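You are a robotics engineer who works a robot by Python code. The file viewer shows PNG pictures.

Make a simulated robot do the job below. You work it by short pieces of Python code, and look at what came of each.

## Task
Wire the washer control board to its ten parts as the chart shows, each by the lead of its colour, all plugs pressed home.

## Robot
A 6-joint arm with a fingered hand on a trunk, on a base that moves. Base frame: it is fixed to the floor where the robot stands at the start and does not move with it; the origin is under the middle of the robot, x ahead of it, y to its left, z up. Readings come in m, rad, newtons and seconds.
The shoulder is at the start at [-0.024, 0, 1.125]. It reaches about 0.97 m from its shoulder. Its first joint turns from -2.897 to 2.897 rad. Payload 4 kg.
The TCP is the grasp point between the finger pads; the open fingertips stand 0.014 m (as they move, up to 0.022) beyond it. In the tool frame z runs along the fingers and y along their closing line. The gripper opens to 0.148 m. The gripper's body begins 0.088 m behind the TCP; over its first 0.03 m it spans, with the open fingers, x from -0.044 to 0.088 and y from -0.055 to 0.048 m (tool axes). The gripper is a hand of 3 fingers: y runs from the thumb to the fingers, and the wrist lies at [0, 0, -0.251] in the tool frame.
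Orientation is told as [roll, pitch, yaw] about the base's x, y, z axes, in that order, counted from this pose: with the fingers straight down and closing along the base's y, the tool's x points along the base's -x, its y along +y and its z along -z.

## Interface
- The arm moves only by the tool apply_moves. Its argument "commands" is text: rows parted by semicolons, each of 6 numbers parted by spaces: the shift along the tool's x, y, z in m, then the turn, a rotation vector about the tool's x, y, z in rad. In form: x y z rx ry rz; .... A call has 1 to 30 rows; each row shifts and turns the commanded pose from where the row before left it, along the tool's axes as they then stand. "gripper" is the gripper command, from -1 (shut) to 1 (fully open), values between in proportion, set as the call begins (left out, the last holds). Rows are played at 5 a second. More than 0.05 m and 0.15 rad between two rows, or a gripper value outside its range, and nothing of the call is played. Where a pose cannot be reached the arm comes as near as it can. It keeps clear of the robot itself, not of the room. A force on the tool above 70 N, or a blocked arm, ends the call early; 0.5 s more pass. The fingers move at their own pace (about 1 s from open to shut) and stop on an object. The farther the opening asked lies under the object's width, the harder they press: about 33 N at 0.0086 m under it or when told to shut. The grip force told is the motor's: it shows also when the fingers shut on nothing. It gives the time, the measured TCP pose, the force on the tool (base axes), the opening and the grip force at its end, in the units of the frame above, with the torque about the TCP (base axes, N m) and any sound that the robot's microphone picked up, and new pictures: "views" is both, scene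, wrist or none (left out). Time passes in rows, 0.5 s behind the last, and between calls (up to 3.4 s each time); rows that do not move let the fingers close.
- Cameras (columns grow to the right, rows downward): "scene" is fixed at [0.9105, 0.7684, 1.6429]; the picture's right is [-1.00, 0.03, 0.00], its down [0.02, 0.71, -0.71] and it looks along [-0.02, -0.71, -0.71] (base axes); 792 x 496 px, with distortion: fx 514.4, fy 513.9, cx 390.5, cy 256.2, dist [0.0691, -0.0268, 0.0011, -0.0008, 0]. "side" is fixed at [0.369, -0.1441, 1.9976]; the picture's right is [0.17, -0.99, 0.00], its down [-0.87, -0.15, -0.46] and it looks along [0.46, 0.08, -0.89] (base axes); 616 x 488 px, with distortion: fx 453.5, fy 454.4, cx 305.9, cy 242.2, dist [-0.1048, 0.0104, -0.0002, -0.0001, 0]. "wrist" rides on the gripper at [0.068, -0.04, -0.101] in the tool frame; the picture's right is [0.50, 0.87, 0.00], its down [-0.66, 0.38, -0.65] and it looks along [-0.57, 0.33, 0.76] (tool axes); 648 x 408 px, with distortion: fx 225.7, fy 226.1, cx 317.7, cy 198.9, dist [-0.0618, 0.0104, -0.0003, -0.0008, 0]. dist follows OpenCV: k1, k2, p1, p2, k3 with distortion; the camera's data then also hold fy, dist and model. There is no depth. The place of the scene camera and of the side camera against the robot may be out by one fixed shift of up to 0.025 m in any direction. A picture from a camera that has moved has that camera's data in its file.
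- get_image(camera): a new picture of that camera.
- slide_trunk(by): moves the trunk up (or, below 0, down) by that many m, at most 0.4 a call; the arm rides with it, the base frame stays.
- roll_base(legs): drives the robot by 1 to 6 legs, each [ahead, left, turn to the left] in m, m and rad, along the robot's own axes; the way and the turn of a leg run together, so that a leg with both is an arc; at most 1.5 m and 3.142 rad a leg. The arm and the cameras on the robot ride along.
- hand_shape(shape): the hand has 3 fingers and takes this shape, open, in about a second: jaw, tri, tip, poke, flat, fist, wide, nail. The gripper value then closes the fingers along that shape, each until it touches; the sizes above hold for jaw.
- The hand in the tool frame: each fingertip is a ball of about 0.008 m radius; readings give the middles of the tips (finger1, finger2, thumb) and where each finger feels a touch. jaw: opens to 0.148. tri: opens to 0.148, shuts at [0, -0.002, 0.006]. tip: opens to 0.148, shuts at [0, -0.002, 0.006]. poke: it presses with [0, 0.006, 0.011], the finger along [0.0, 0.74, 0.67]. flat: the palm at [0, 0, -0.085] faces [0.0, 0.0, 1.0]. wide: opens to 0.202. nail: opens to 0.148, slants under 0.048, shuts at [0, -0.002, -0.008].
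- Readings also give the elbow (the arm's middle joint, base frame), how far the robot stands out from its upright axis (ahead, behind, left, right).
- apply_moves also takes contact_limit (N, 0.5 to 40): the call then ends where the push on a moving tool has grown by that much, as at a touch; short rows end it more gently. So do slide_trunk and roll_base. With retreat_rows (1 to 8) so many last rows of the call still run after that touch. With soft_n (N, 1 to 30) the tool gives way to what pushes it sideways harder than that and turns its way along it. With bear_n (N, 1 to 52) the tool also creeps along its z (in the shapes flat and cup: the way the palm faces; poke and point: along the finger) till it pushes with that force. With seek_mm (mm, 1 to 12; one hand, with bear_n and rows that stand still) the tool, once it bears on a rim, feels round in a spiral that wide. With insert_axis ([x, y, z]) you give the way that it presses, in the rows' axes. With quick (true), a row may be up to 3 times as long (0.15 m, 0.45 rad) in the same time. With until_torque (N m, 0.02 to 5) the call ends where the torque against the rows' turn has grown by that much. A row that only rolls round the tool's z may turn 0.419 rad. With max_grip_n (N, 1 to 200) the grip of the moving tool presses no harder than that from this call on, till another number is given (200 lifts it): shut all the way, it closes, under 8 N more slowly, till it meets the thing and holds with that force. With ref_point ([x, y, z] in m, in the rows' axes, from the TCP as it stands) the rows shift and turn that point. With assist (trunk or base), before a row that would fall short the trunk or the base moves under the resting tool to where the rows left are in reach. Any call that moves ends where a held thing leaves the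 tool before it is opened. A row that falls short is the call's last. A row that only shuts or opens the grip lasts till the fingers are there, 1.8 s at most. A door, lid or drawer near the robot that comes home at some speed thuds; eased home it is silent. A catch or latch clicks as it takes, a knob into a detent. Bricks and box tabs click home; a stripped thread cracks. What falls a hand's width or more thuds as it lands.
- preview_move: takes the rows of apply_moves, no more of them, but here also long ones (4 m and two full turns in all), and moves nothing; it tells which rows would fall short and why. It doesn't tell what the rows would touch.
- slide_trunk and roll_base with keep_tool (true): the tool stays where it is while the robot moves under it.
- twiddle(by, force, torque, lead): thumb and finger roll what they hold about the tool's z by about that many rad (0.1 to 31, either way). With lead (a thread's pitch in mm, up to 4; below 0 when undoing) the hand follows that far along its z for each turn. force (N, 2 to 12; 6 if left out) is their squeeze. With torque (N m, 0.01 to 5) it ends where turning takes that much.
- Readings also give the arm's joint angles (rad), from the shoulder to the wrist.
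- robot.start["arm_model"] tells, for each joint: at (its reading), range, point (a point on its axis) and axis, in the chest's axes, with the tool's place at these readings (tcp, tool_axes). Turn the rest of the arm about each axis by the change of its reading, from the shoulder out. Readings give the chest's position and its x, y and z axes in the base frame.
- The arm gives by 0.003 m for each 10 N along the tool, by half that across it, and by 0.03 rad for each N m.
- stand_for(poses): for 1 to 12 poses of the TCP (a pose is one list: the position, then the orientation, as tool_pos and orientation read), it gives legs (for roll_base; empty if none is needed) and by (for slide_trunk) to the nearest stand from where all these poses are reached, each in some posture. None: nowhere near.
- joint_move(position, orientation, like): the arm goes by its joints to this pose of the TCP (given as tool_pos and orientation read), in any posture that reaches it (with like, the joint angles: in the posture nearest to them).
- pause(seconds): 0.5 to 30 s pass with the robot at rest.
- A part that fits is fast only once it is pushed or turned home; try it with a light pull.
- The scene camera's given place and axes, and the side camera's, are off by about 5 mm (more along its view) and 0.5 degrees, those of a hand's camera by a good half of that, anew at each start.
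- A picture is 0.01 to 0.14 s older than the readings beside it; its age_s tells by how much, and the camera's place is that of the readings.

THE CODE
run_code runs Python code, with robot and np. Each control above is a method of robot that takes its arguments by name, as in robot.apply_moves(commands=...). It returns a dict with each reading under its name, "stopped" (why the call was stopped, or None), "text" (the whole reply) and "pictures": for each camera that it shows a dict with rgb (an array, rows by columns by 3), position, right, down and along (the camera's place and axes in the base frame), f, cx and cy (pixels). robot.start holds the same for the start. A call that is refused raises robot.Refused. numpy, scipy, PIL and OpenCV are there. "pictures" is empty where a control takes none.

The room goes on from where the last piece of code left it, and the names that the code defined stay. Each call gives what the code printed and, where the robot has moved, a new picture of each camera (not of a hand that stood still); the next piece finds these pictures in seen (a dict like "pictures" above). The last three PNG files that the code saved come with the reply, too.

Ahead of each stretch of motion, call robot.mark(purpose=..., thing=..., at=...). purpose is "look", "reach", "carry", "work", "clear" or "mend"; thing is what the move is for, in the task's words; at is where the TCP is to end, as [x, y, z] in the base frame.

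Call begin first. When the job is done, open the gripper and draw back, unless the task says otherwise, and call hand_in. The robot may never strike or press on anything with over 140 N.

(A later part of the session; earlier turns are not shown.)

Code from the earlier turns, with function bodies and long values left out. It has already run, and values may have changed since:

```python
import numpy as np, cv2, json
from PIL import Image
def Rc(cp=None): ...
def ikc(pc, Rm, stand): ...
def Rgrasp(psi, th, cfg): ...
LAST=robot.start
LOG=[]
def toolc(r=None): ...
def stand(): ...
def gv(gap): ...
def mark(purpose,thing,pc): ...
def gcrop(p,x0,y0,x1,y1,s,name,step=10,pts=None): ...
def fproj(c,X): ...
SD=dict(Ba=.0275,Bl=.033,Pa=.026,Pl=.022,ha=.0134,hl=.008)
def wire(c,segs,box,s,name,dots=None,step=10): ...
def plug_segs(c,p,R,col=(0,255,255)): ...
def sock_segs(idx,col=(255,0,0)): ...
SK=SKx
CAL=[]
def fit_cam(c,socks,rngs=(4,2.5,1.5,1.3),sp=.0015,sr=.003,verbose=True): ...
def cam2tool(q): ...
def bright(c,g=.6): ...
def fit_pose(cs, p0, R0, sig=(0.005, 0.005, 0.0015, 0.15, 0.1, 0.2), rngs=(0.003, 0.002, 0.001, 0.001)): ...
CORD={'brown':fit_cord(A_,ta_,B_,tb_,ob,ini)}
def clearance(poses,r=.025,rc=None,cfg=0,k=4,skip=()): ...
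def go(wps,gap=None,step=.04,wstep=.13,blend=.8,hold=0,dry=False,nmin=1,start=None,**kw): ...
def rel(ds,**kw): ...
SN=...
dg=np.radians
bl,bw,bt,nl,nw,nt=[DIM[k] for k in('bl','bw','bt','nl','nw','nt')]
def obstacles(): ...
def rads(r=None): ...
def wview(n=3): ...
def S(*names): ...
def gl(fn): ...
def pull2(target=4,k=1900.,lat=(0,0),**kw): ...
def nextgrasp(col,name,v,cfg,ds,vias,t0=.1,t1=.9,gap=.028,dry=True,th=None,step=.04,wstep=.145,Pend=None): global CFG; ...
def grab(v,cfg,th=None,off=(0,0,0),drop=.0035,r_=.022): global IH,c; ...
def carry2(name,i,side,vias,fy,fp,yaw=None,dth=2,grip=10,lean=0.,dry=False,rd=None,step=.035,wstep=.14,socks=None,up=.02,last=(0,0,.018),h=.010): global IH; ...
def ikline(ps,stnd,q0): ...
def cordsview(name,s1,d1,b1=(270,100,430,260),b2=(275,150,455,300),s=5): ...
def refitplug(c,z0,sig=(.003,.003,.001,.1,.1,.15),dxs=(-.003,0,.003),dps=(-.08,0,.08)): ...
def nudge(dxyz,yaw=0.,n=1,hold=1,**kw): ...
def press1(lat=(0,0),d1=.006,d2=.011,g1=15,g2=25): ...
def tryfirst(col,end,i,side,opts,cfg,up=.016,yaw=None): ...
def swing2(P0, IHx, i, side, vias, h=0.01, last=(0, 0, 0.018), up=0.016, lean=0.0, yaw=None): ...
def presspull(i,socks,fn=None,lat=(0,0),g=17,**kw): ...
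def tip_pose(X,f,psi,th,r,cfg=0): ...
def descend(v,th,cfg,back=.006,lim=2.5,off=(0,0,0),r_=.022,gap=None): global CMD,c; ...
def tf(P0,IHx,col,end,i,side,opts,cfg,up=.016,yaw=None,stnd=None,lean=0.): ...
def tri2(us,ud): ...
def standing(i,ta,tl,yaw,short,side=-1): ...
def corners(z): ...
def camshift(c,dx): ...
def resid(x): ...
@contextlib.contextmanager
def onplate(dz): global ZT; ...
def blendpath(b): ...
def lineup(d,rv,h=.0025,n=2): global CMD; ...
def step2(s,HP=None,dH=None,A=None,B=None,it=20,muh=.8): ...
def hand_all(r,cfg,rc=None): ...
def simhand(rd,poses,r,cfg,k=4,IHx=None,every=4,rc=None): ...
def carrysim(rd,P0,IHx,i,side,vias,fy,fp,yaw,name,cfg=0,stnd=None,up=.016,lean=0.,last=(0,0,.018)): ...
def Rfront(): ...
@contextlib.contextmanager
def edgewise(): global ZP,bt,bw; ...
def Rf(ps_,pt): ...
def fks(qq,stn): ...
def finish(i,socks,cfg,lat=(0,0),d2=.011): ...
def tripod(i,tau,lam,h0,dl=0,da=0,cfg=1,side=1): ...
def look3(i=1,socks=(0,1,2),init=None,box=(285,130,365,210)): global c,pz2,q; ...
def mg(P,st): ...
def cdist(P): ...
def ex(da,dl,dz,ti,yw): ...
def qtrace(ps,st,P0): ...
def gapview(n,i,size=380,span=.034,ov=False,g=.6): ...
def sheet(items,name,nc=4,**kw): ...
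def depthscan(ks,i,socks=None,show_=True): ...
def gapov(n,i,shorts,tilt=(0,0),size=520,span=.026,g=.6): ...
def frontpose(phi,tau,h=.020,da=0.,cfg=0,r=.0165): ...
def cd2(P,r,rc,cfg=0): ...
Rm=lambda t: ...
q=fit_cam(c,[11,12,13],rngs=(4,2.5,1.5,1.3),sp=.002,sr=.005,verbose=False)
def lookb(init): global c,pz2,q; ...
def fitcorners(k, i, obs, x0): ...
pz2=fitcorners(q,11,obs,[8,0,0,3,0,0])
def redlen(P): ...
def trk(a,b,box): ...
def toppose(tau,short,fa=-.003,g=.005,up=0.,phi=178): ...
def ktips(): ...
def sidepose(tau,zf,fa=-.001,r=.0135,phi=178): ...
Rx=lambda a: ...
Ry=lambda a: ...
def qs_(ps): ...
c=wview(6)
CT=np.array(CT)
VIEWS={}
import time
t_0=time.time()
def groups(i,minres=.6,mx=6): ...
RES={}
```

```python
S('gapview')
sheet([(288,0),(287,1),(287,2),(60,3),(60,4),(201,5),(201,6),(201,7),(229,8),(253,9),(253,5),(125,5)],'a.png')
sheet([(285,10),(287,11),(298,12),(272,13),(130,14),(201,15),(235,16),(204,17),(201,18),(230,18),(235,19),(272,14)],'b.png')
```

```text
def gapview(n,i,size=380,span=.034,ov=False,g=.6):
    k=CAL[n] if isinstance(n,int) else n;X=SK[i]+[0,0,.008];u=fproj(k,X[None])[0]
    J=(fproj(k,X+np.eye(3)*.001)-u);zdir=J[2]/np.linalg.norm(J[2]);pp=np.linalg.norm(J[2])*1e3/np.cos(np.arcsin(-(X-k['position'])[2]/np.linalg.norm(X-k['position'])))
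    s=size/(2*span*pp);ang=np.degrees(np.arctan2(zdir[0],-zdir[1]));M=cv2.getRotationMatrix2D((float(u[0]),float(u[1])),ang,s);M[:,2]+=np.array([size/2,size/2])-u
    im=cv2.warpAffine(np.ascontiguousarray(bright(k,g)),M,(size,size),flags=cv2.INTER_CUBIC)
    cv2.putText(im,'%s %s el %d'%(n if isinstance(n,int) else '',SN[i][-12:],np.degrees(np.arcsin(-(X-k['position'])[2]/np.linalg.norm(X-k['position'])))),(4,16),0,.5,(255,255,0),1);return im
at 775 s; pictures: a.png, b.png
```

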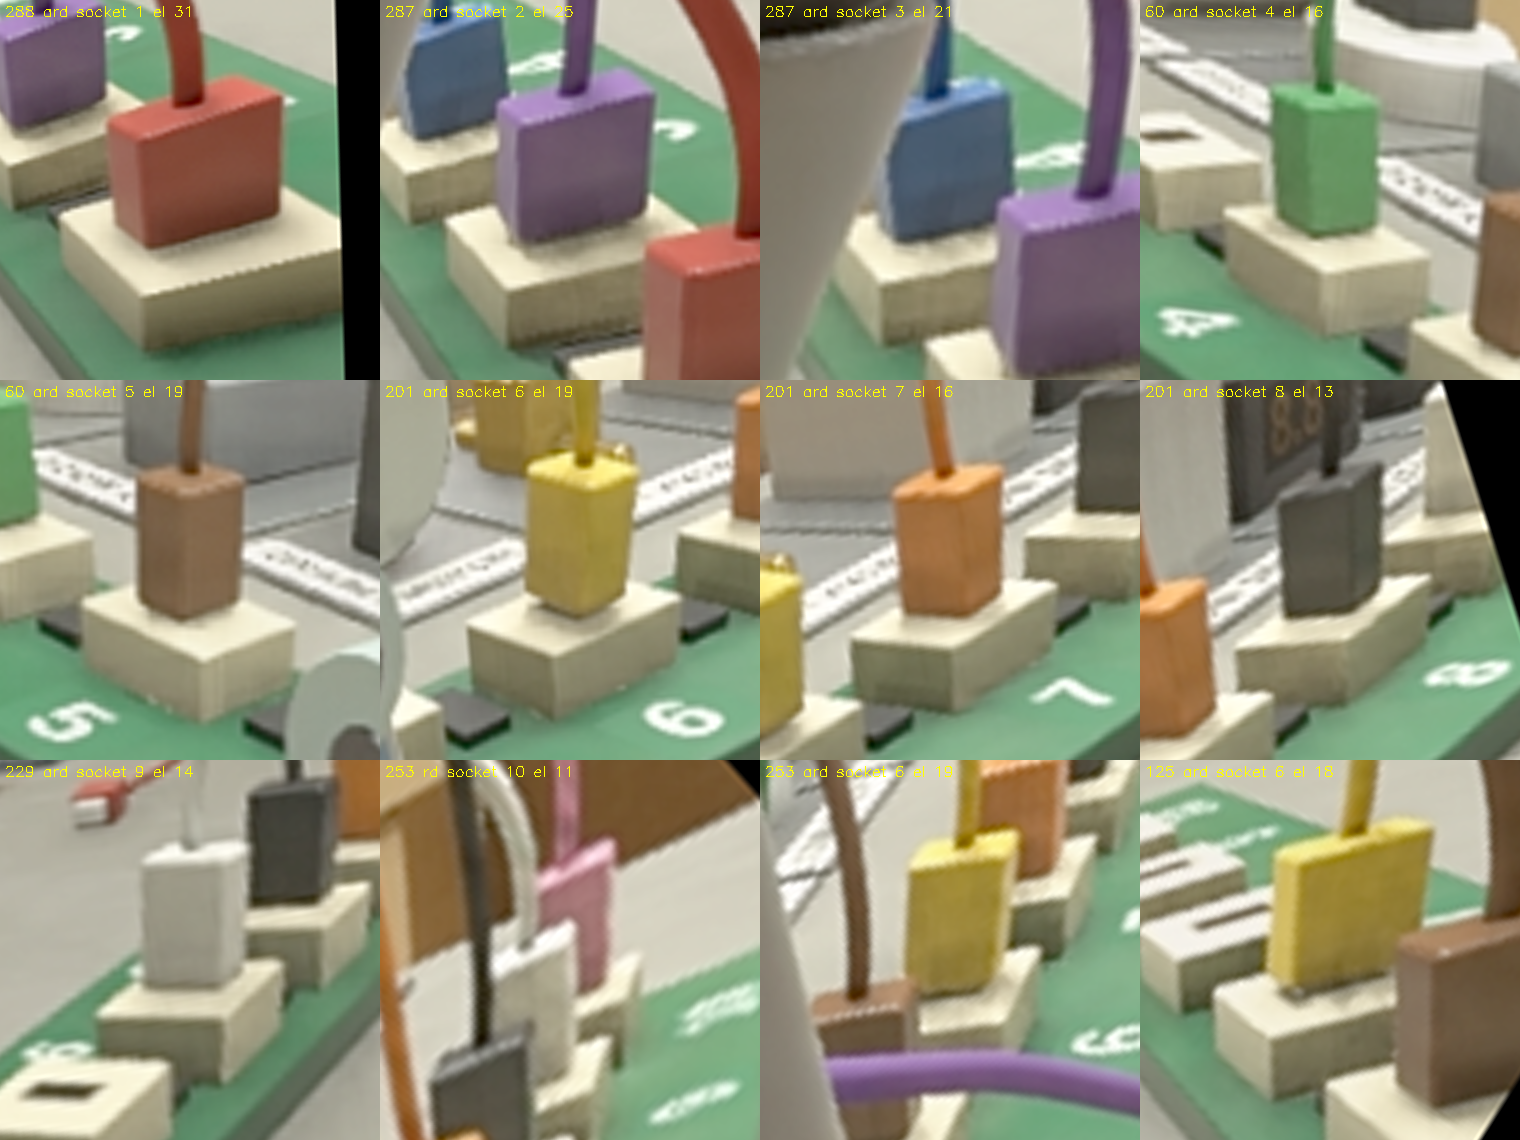

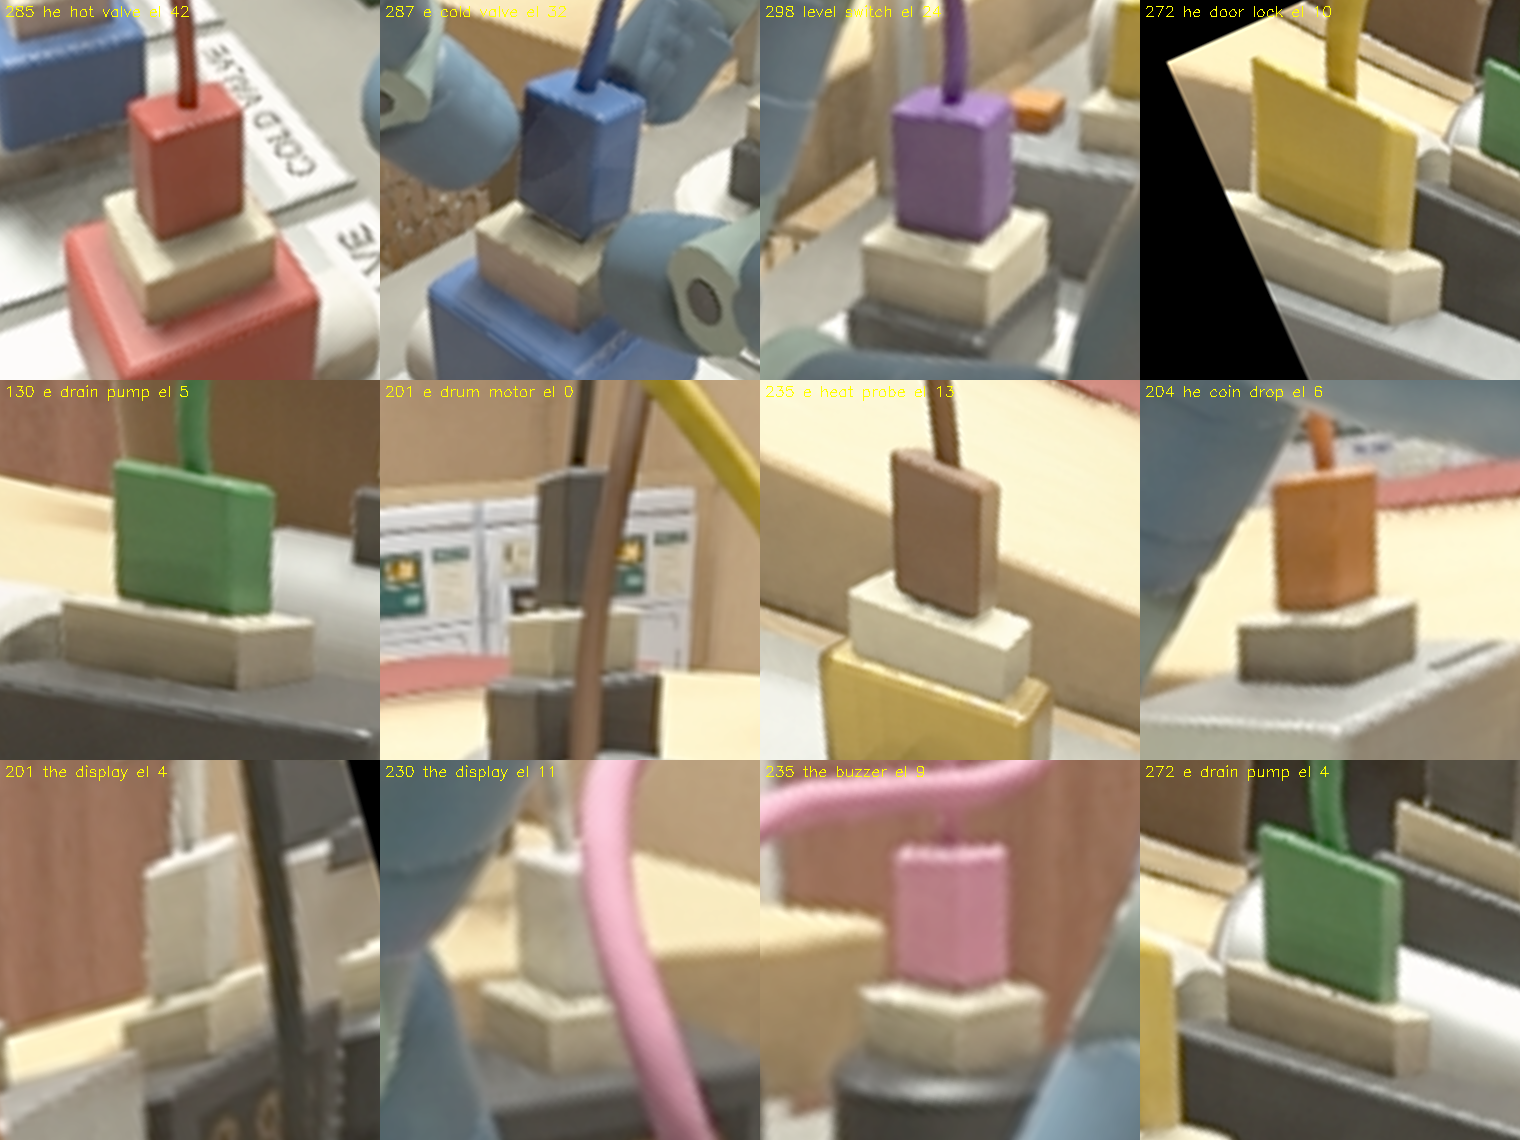

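```python
Image.fromarray(np.vstack([gapov(n,i,[.0012,.0036],size=420) for n,i in ((201,5),(201,6),(125,5))])).save('a.png')
Image.fromarray(np.vstack([gapov(n,i,[.0012,.0036],size=420) for n,i in ((60,3),(60,4),(288,0))])).save('b.png')
for L_x in LOG:
    if 273<L_x['time_s']<292 or 645<L_x['time_s']<660 or 97<L_x['time_s']<110:
        p,R=toolc(L_x);print(L_x['time_s'],np.round(p*1e3,1),np.round(Rc().T@np.array(L_x.get('mean force',L_x['wrist_force'])),1),L_x['grip_force'],L_x.get('heard') or '',(L_x['stopped'] or '')[:50])
```

```text
97.8 [ -2.4 107.  898.5] [-3.5  5.9 15.1] 19.7 snap 
99.8 [ -1.4 105.  903.2] [-1.1  3.2 -0.4] 0.0  
100.7 [  0.3 100.9 904.7] [-0.2 -0.6 -0.5] 0.0  
103.0 [  0.2 100.4 904.7] [-0.3 -0.5  0.3] 22.1  
104.3 [  0.2 100.4 905.1] [ 0.1 -2.1 -5.3] 22.1  
105.7 [  0.1 119.3 947.8] [0.3 0.6 0.4] 0.0  
273.1 [  1.1 -44.2 897.8] [ 1.5 -1.3 18.1] 22.4  
274.5 [  1.5 -43.4 899.1] [-0.7 -1.4 -0.7] 10.6  stopped in row 5: the held thing left the tool; th
276.1 [  2.4 -52.6 911.5] [0.1 0.3 0.6] 0.0  
278.2 [  2.5 -28.6 909.9] [ 0.4 -0.4 -0.6] 0.0  
279.2 [  2.5 -28.6 910.4] [ 0.4 -0.2  0.1] 25.6  
280.5 [  4.8 -31.4 906.7] [ 3.3 -4.6 17.1] 26.3  
281.4 [  3.1 -31.8 903.2] [-0.5 -7.2 23.7] 25.8 snap 
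282.9 [  2.2 -31.3 905.5] [-1.4 -6.1  0.7] 25.7  
283.8 [  2.6 -29.8 905.1] [-1.1 -5.1  0.5] 25.8  
284.8 [  2.  -31.  906.6] [ 0.3 -4.1 -2.4] 26.0  
286.0 [ -3.3 -46.1 949.4] [ 0.9  0.3 -0.4] 0.0  
289.3 [-232.3  184.7  907.1] [ 0.3  0.1 -0.1] 0.1  
645.4 [ -1.9 230.7 909.7] [ 0.5 -0.3  1.2] 0.1  
647.0 [ -0.4 207.8 911.1] [-0.4  0.4  0.1] 0.0  
648.0 [ -0.1 205.7 908.7] [-0.2  0.9  0. ] 5.3  
649.1 [ -1.  209.3 906.7] [-1.6  2.5 15.6] 28.6  
650.5 [  1.6 207.5 904.1] [-3.5 11.1 18.7] 28.6  
652.0 [  2.3 204.  900.1] [-2.2  7.5 14.3] 28.5 snap 
653.2 [  1.6 203.6 901.9] [-1.1  5.8  2.5] 17.1  
654.8 [  3.6 204.2 901.2] [-0.9  1.7  0.1] 17.1  
655.5 [  2.9 203.6 904.2] [ 0.1  3.3 -3.2] 16.8  
659.8 [-158.9  -75.2  908. ] [ 0.1  0.  -0.1] 0.1
at 775 s; pictures: a.png, b.png
```

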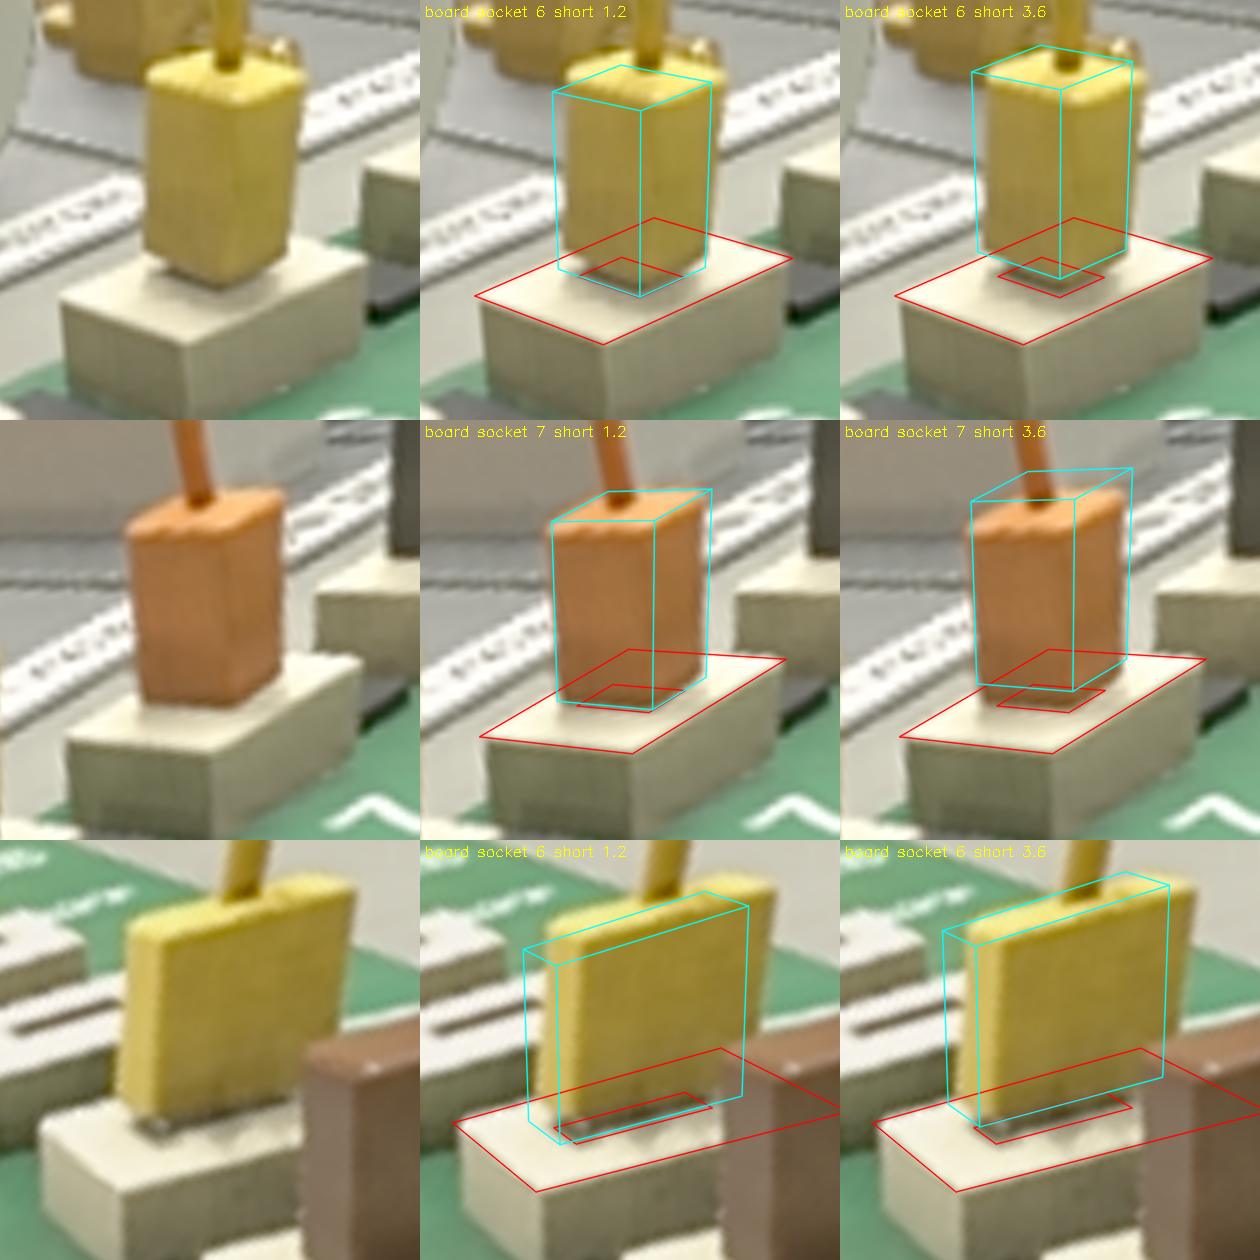

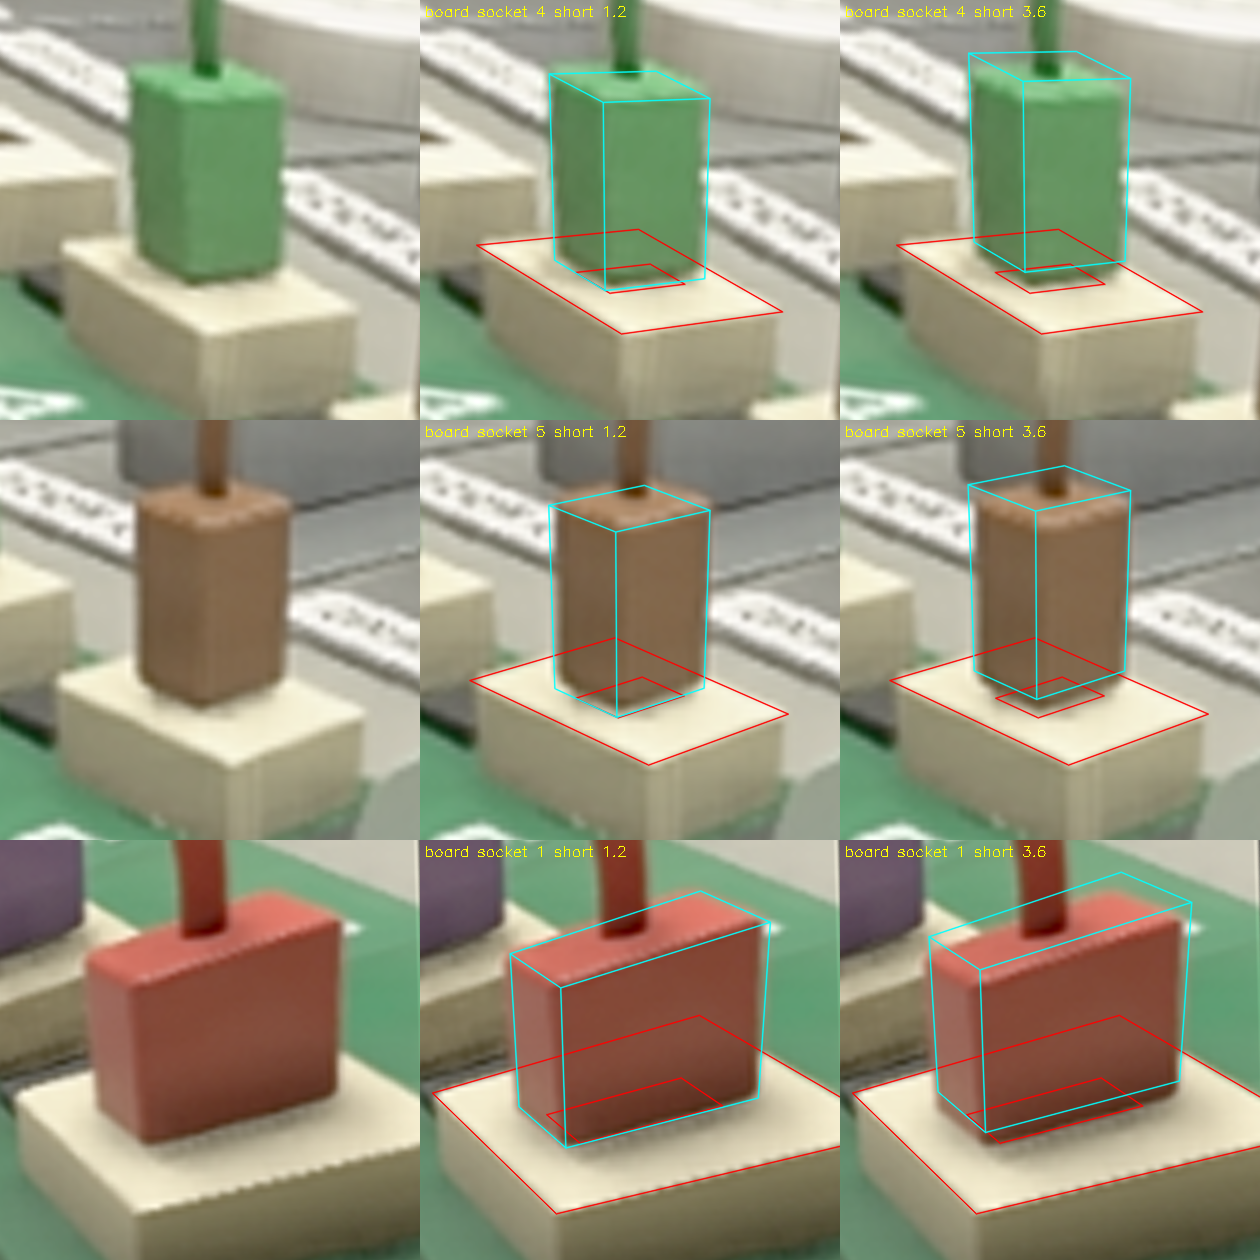

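```python
def sposei(i,tau=32,zf=.022,fa=-.001,r=.0135,phi=180):
    R=Rgrasp(dg(phi),-dg(tau),0);return SK[i]+[fa,0,zf]-R@np.array([0,r/2,.006]),R
print(stand(),SK[1],SK[5],{k:(np.round(v[0],3),np.round(v[1],3)) for k,v in obstacles().items() if not k.startswith(('sock','plug','part'))})
for i in (1,5):
    for tau in (26,32,38):
        P=sposei(i,tau);s_,d_=ikc(*P,stand())
        print(i,tau,np.round(P[0],3),[np.round(v,2).tolist() for v in s_][:2],'%.3f'%d_,clearance([P],r=.019,k=6))
print(LAST['joint angles'])
print({k:np.round(v[:5],3).tolist() for k,v in CORD.items() if k in('red','purple','blue','yellow','brown','orange')})
```

```text
[-0.48    0.3689 -0.0007] [0.     0.21   0.8849] [ 0.     -0.03    0.8849] {'table': (array([0.  , 0.  , 0.81]), array([0.25, 0.53, 0.05])), 'board': (array([-0.012,  0.   ,  0.866]), array([0.035, 0.31 , 0.006])), 'chart': (array([0.23 , 0.3  , 1.125]), array([0.006, 0.21 , 0.15 ])), 'postR': (array([0.236, 0.13 , 0.93 ]), array([0.008, 0.008, 0.08 ])), 'postL': (array([0.236, 0.472, 0.93 ]), array([0.008, 0.008, 0.08 ])), 'button': (array([0.186, 0.15 , 0.901]), array([0.005, 0.005, 0.004]))}
1 26 [-0.01   0.21   0.909] [[0.39, 0.42, 0.0, 2.12, 1.38, 0.22, -1.7], [0.39, 0.42, 0.0, 2.12, -1.77, -0.22, 1.44]] 0.418 [((2.4, 0, 0), 'plug1'), ((3.0, 0, 20), 'cord blue'), ((6.4, 0, 24), 'sock1'), ((6.5, 0, 0), 'cord purple'), ((7.4, 0, 8), 'cord red'), ((15.1, 0, 24), 'board')]
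1 32 [-0.01   0.21   0.908] [[0.41, 0.43, 0.0, 2.2, 2.03, 0.29, -2.37], [0.41, 0.43, 0.0, 2.2, -1.12, -0.29, 0.77]] 0.396 [((2.4, 0, 0), 'plug1'), ((3.8, 0, 24), 'sock1'), ((6.5, 0, 0), 'cord purple'), ((7.2, 0, 20), 'cord blue'), ((11.2, 0, 8), 'cord red'), ((12.7, 0, 24), 'board')]
1 38 [-0.01   0.21   0.907] [[0.43, 0.44, 0.0, 2.26, 2.34, 0.43, -2.7], [0.43, 0.44, 0.0, 2.26, -0.8, -0.43, 0.44]] 0.377 [((1.2, 0, 24), 'sock1'), ((2.4, 0, 0), 'plug1'), ((6.5, 0, 0), 'cord purple'), ((10.4, 0, 24), 'board'), ((11.6, 0, 19), 'cord blue'), ((13.0, 0, 6), 'cord red')]
5 26 [-0.01  -0.03   0.909] [[0.81, 0.7, 0.0, 1.61, 0.83, 0.57, -1.46], [0.81, 0.7, 0.0, 1.61, -2.31, -0.57, 1.68]] 0.555 [((2.4, 0, 0), 'plug5'), ((3.6, 0, 8), 'cord brown'), ((6.3, 0, 20), 'cord orange'), ((6.4, 0, 24), 'sock5'), ((6.5, 0, 0), 'cord yellow'), ((15.1, 0, 24), 'board')]
5 32 [-0.01  -0.03   0.908] [[0.83, 0.69, 0.0, 1.67, 1.11, 0.55, -1.75], [0.83, 0.69, 0.0, 1.67, -2.03, -0.55, 1.39]] 0.539 [((2.4, 0, 0), 'plug5'), ((3.8, 0, 24), 'sock5'), ((6.5, 0, 0), 'cord yellow'), ((7.6, 0, 8), 'cord brown'), ((9.9, 0, 20), 'cord orange'), ((12.7, 0, 24), 'board')]
5 38 [-0.01  -0.03   0.907] [[0.86, 0.7, 0.0, 1.73, 1.38, 0.58, -2.03], [0.86, 0.7, 0.0, 1.73, -1.76, -0.58, 1.11]] 0.525 [((1.2, 0, 24), 'sock5'), ((2.4, 0, 0), 'plug5'), ((6.5, 0, 0), 'cord yellow'), ((10.4, 0, 24), 'board'), ((11.9, 0, 7), 'cord brown'), ((12.3, 0, 18), 'cord orange')]
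[-0.14, 0.351, 0.0, 1.96, -0.349, 0.265, 0.487]
{'brown': [[0.0, 0.03, 0.908], [0.001, 0.029, 0.924], [0.004, 0.027, 0.94], [0.007, 0.024, 0.955], [0.011, 0.019, 0.97]], 'yellow': [[0.0, -0.03, 0.908], [-0.001, -0.029, 0.924], [-0.003, -0.026, 0.94], [-0.002, -0.02, 0.954], [0.001, -0.011, 0.967]], 'blue': [[0.0, 0.15, 0.908], [0.001, 0.15, 0.924], [0.004, 0.153, 0.94], [0.007, 0.158, 0.954], [0.011, 0.163, 0.969]], 'orange': [[0.0, -0.09, 0.908], [0.001, -0.088, 0.924], [0.003, -0.087, 0.94], [0.007, -0.088, 0.955], [0.014, -0.089, 0.969]], 'purple': [[0.0, 0.21, 0.908], [-0.0, 0.21, 0.924], [-0.0, 0.211, 0.94], [0.001, 0.213, 0.956], [0.004, 0.216, 0.971]], 'red': [[0.0, 0.27, 0.908], [0.002, 0.269, 0.924], [0.004, 0.267, 0.94], [0.009, 0.267, 0.955], [0.016, 0.268, 0.969]]}
at 775 s; pictures: none, as the robot has not moved
```

```python
def qfull(ps):
    q_=np.array(LAST['joint angles']);o=[]
    for p,R in ps:
        s,d=ikc(p,R,stand());q_=min(s,key=lambda v:np.abs(v-q_).sum());o.append(np.round(q_[4:],2).tolist())
    return o
for tau,tm in ((30,18),(30,22),(28,14)):
    Pf=sposei(1,tau);pre=(Pf[0]+[-.024,0,.010],Pf[1])
    W=[(np.array([-.025,.40,.968]),Rgrasp(dg(180),-dg(tm),0)),(np.array([-.052,.30,.95]),Rgrasp(dg(180),-dg(tm),0)),(np.array([-.048,.225,.93]),Rgrasp(dg(180),-dg((tm+3*tau)/4),0)),pre]
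    ps=go(W,step=.028,wstep=.07,dry=True);print(tau,tm,qfull(ps));print(clearance(ps,r=.022,k=5))
```

```text
12 rows margin 0.30 reach 0.461 jump 0.59
30 18 [[-0.32, 0.28, 0.45], [-0.24, 0.29, 0.35], [-0.17, 0.31, 0.26], [-0.09, 0.33, 0.15], [-0.01, 0.3, 0.02], [0.09, 0.28, -0.14], [0.22, 0.26, -0.32], [0.38, 0.24, -0.55], [0.79, 0.19, -1.02], [1.32, 0.19, -1.61], [1.72, 0.24, -2.07], [1.87, 0.27, -2.23]]
[((12.3, 11, 0), 'plug1'), ((18.1, 11, 0), 'cord purple'), ((22.2, 11, 24), 'board'), ((24.4, 11, 16), 'cord blue'), ((24.5, 11, 4), 'cord red')]
12 rows margin 0.28 reach 0.458 jump 0.55
30 22 [[-0.34, 0.27, 0.47], [-0.3, 0.25, 0.41], [-0.25, 0.23, 0.34], [-0.16, 0.22, 0.22], [-0.03, 0.19, 0.03], [0.18, 0.17, -0.23], [0.42, 0.16, -0.54], [0.71, 0.16, -0.88], [1.19, 0.16, -1.43], [1.56, 0.2, -1.86], [1.78, 0.25, -2.13], [1.87, 0.27, -2.23]]
[((12.3, 11, 0), 'plug1'), ((18.1, 11, 0), 'cord purple'), ((22.2, 11, 24), 'board'), ((24.4, 11, 16), 'cord blue'), ((24.5, 11, 4), 'cord red')]
12 rows margin 0.33 reach 0.463 jump 0.56
28 14 [[-0.29, 0.3, 0.43], [-0.19, 0.34, 0.3], [-0.12, 0.39, 0.21], [-0.06, 0.43, 0.11], [-0.01, 0.4, 0.01], [0.06, 0.38, -0.11], [0.13, 0.37, -0.24], [0.23, 0.33, -0.39], [0.49, 0.25, -0.72], [0.94, 0.21, -1.23], [1.46, 0.22, -1.8], [1.67, 0.24, -2.03]]
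[((12.2, 11, 0), 'plug1'), ((18.0, 11, 0), 'cord purple'), ((23.1, 11, 24), 'board'), ((23.7, 11, 17), 'cord blue'), ((24.0, 11, 4), 'cord red')]
at 775 s; pictures: none, as the robot has not moved
```

```python
Pf=sposei(1,30);pre=(Pf[0]+[-.024,0,.010],Pf[1])
W=[(np.array([-.025,.40,.968]),Rgrasp(dg(180),-dg(23),0)),(np.array([-.052,.30,.95]),Rgrasp(dg(180),-dg(23),0)),(np.array([-.048,.225,.93]),Rgrasp(dg(180),-dg(28),0)),pre]
mark('reach','purple plug at board socket 2, for a check pull',pre[0])
r=go(W,step=.02,wstep=.07,hold=1,gap=.026);print(rads())
def looki(i,init,socks,name='a.png',span=45):
    global c,q,pz2
    c=wview(6);q=fit_cam(c,socks,rngs=(4,2.5,1.5,1.3),sp=.002,sr=.005,verbose=False);q=fit_cam(q,[i],rngs=(1.5,1.3),sp=.001,sr=.001,verbose=False);p,R=cam2tool(q)
    tp=np.array(LAST['fingertips']);print('cam tips-slot',np.round((tp@R.T+p-SK[i])*1e3,1).tolist());p,R=toolc();print('kin tips-slot',np.round((tp@R.T+p-SK[i])*1e3,1).tolist())
    pz2=fit_pose([q],*init,sig=(.0007,.0007,.002,.1,.08,.08),rngs=(.002,.0015,.001,.001));n_=pz2[0]+pz2[1][:,0]*(bl/2+nl)-SK[i];print('nose',np.round(n_*1e3,1),'short %.1f'%((n_[2]+nl)*1e3),'tilt',np.round(np.degrees(-pz2[1][:2,0]),1))
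    u=fproj(q,SK[i][None]+[0,0,.012])[0].round().astype(int);bx=(u[0]-span,u[1]-span,u[0]+span,u[1]+span)
    Image.fromarray(np.hstack([gcrop(dict(q,rgb=bright(q,.7)),*bx,8,None,10),wire(dict(q,rgb=bright(q,.7)),sock_segs([i])+plug_segs(q,*pz2),bx,8,None,step=10)])).save(name)
looki(1,standing(1,0,0,0,.002),[0,1,2,3])
```

```text
17 rows margin 0.27 reach 0.461 jump 0.37
t 778.1 tcp [-0.0344  0.2108  0.919 ] F [0.1 0.3 0.6] gap 0.0259 grip 0.0 |  | 
    stops so far: 2
    off command mm [-0.6  0.8  0.3]
r [20.6 20.5 21.6] touch []
cam tips-slot [[-23.7, 19.1, 35.3], [-23.8, -16.7, 34.6], [-51.2, 1.4, 19.1]]
kin tips-slot [[-22.5, 18.6, 34.1], [-22.6, -17.2, 33.4], [-50.0, 0.9, 17.9]]
pose [0.0002 0.2105 0.039 ] nose dir [-0.0813 -0.0064 -0.9967] psi -3.063 width dir [ 0.9922 -0.0949 -0.0803] rms 0.70
nose [-1.5  0.3 -6.9] short 2.4 tilt [4.7 0.4]
at 778 s; pictures: scene, wrist, side, a.png
```

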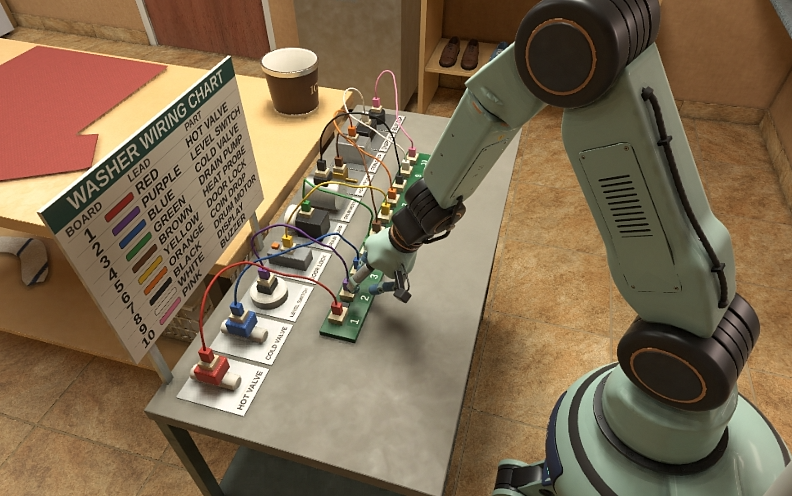

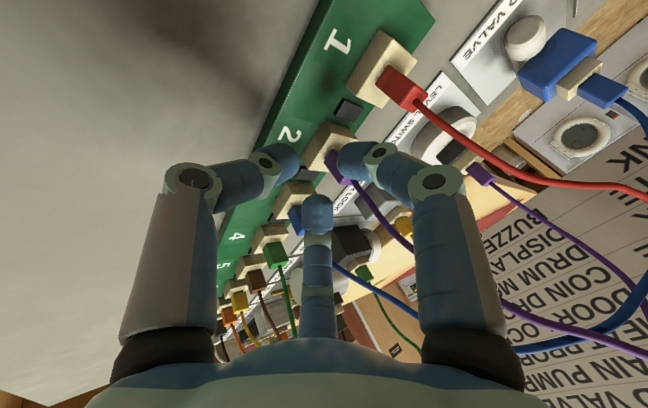

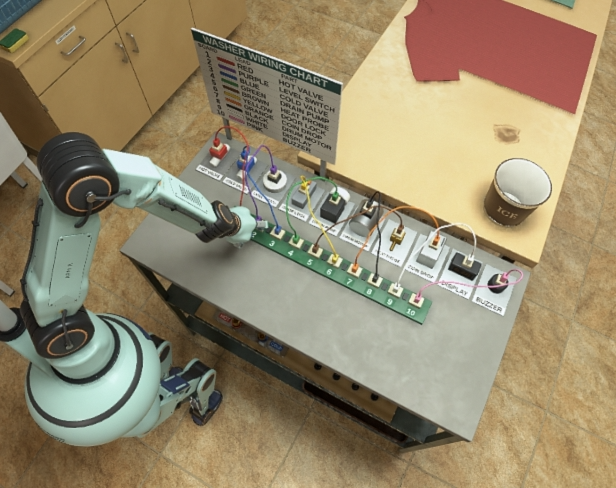

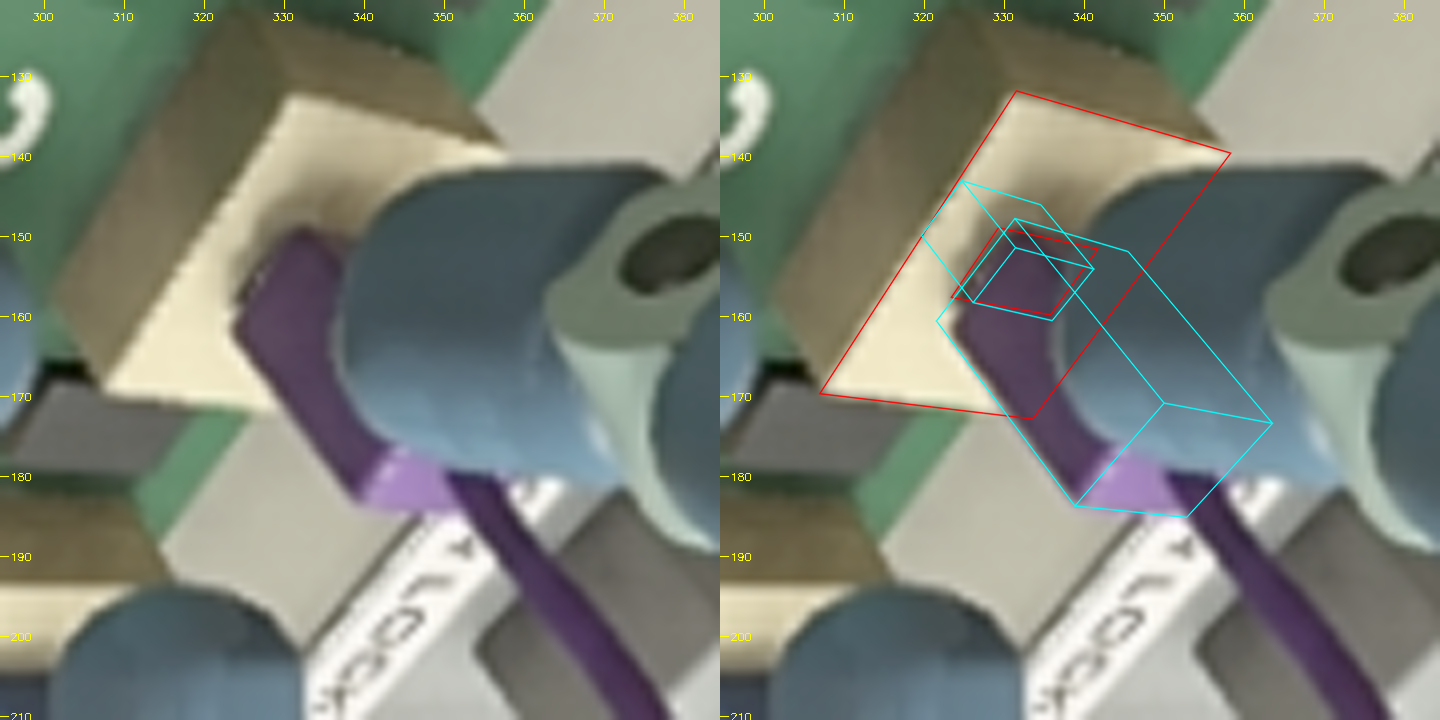

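```python
cpre1=c
Pg=(Pf[0]+[.0015,-.001,-.001],Pf[1])
mark('reach','purple plug at board socket 2, for a check pull',Pg[0])
r=go([Pg],step=.008,hold=1,gap=.021,contact_limit=5);print(rads())
looki(1,standing(1,0,0,0,.0024),[0,1,2,3])
Image.fromarray(np.vstack([gapov(cpre1,i,[.0012,.0036],size=420) for i in (0,11,12)])).save('b.png')
```

```text
6 rows margin 0.33 reach 0.405 jump 0.02
t 779.7 tcp [-0.0077  0.2084  0.9074] F [-0.3 -0.1  0.1] gap 0.0216 grip 0.1 |  | 
    tips [[0.0171, 0.009, 0.0062], [-0.0158, 0.0089, 0.0066], [0.0005, -0.0193, 0.0058]] touch [[0.0096, 0.01, 0.0059], None, None]
    stops so far: 2
    off command mm [ 0.7 -0.6 -0.3]
r [19.3 18.1 19.3] touch [1, 0, 0]
cam tips-slot [[2.7, 15.9, 21.9], [2.7, -17.0, 21.6], [-22.1, -0.7, 8.3]]
kin tips-slot [[3.2, 15.5, 21.6], [3.3, -17.4, 21.2], [-21.6, -1.1, 8.0]]
pose [0.0011 0.2115 0.0399] nose dir [-0.0466 -0.0357 -0.9983] psi -2.488 width dir [ 0.9988 -0.0175 -0.046 ] rms 0.87
nose [ 0.1  0.8 -6.1] short 3.2 tilt [2.7 2. ]
at 780 s; pictures: scene, wrist, side, a.png, b.png
```

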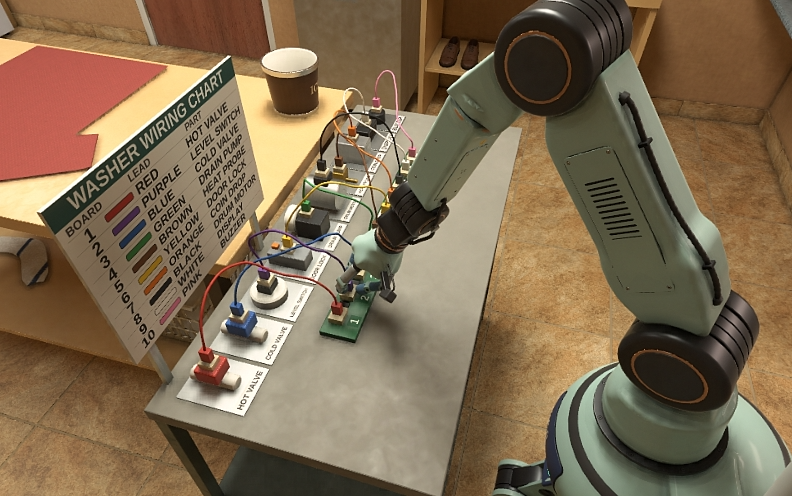

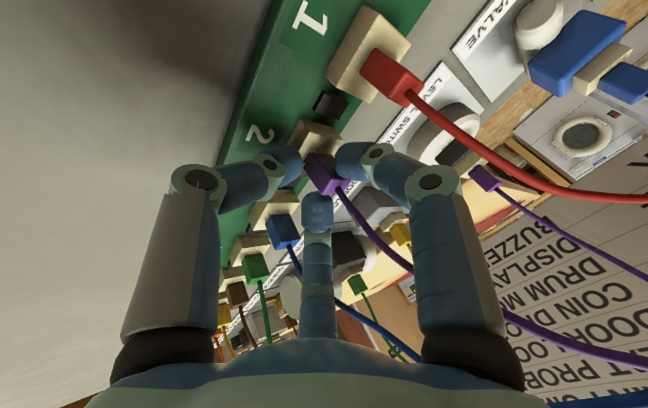

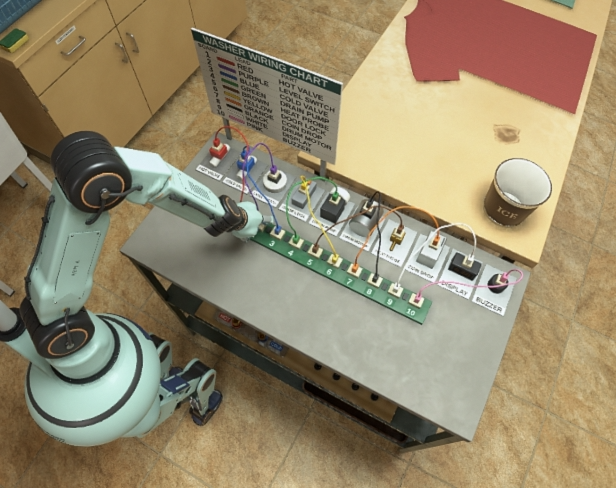

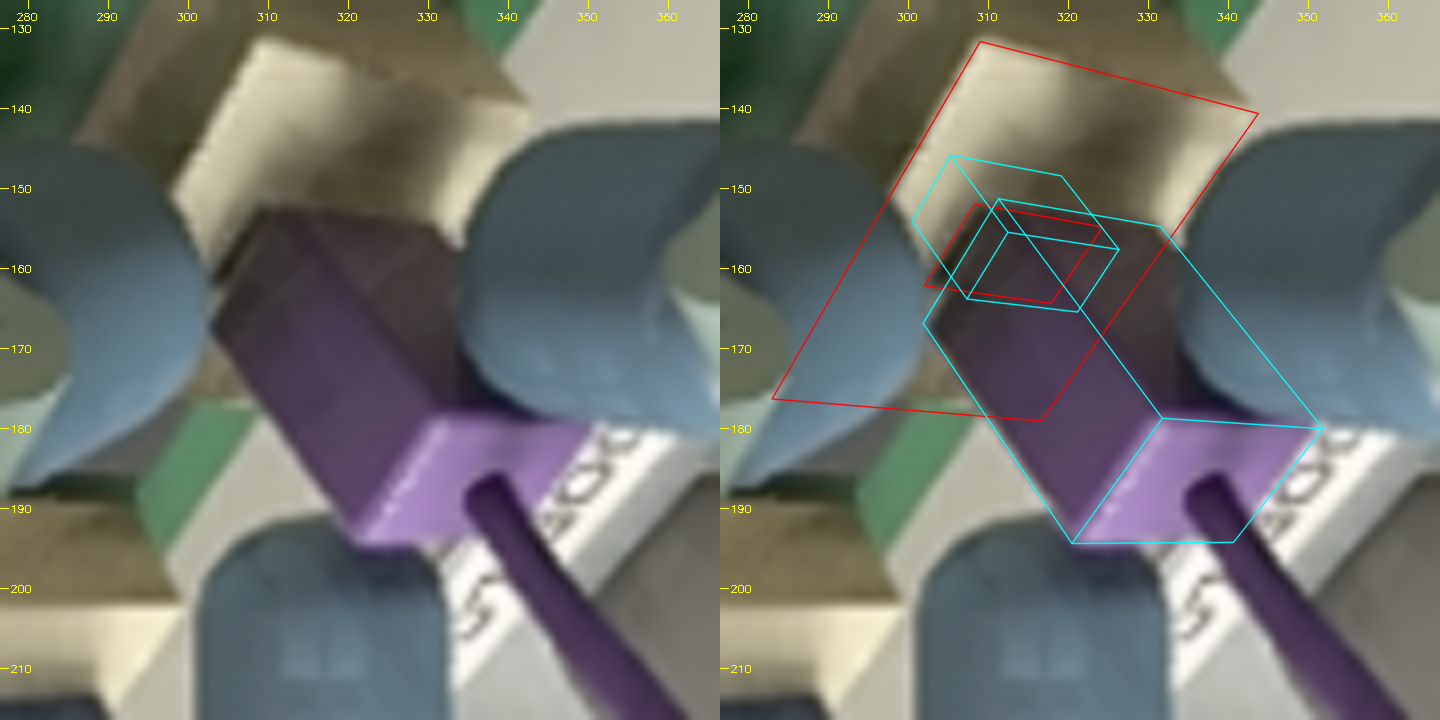

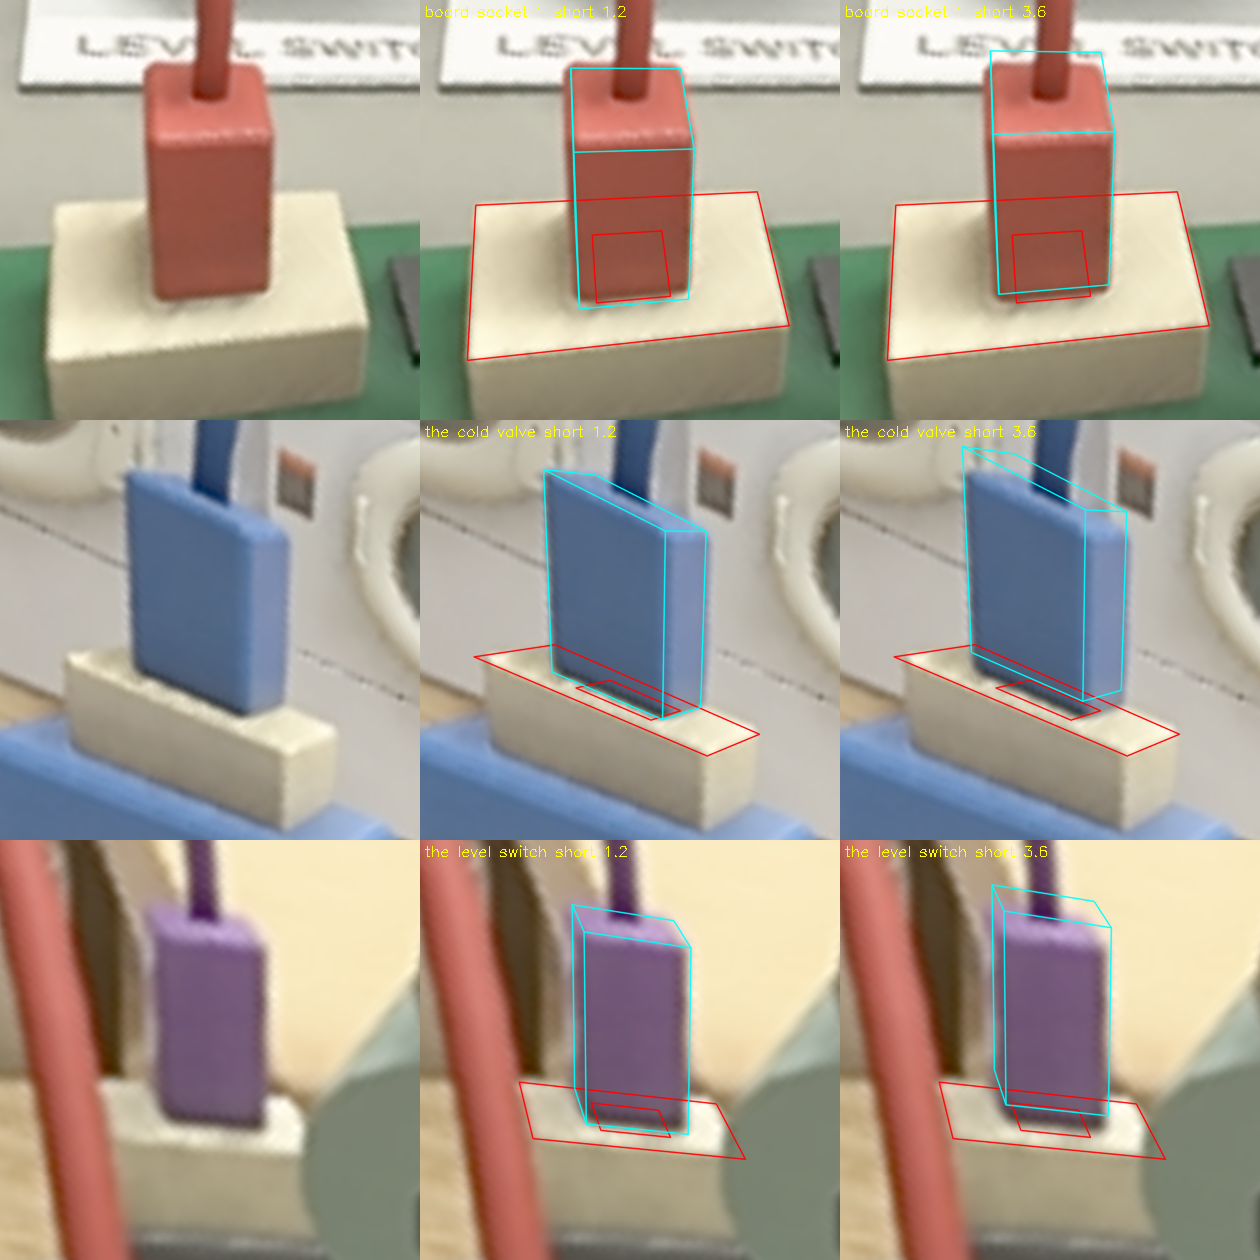

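```python
cfree1=c
mark('work','purple plug at board socket 2: check with a light pull',toolc()[0]+[0,.002,.001])
r=rel([[-.0005,.002,0]]+[[0,0,0]]*3,gripper=gv(.005),max_grip_n=17);print(rads())
def ktipsi(i):
    p,R=toolc();print('kin tips-slot',np.round((np.array(LAST['fingertips'])@R.T+p-SK[i])*1e3,1).tolist())
    print('    touch-slot',[None if t is None else np.round((R@np.array(t)+p-SK[i])*1e3,1).tolist() for t in (LAST.get('touch') or [])])
ktipsi(1);c0=wview(4)
```

```text
t 781.0 tcp [-0.0085  0.2103  0.9086] F [-0.4 -0.2 -0. ] gap 0.0144 grip 11.5 |  | 
    tips [[0.0124, 0.0076, 0.0039], [-0.0107, 0.0045, 0.004], [-0.0002, -0.0108, 0.0034]] touch [[0.0081, 0.0068, 0.0042], [-0.0047, 0.0054, 0.0051], [-0.0003, -0.0048, 0.0072]]
    stops so far: 2
    off command mm [ 0.4 -0.7  0.9]
r [14.5 11.6 10.8] touch [1, 1, 1]
kin tips-slot [[0.1, 12.7, 24.1], [-2.6, -10.4, 22.5], [-16.2, 0.2, 15.5]]
    touch-slot [[-0.5, 8.4, 23.5], [-1.3, -4.4, 22.0], [-9.1, 0.1, 15.1]]
at 781 s; pictures: scene, wrist, side
```

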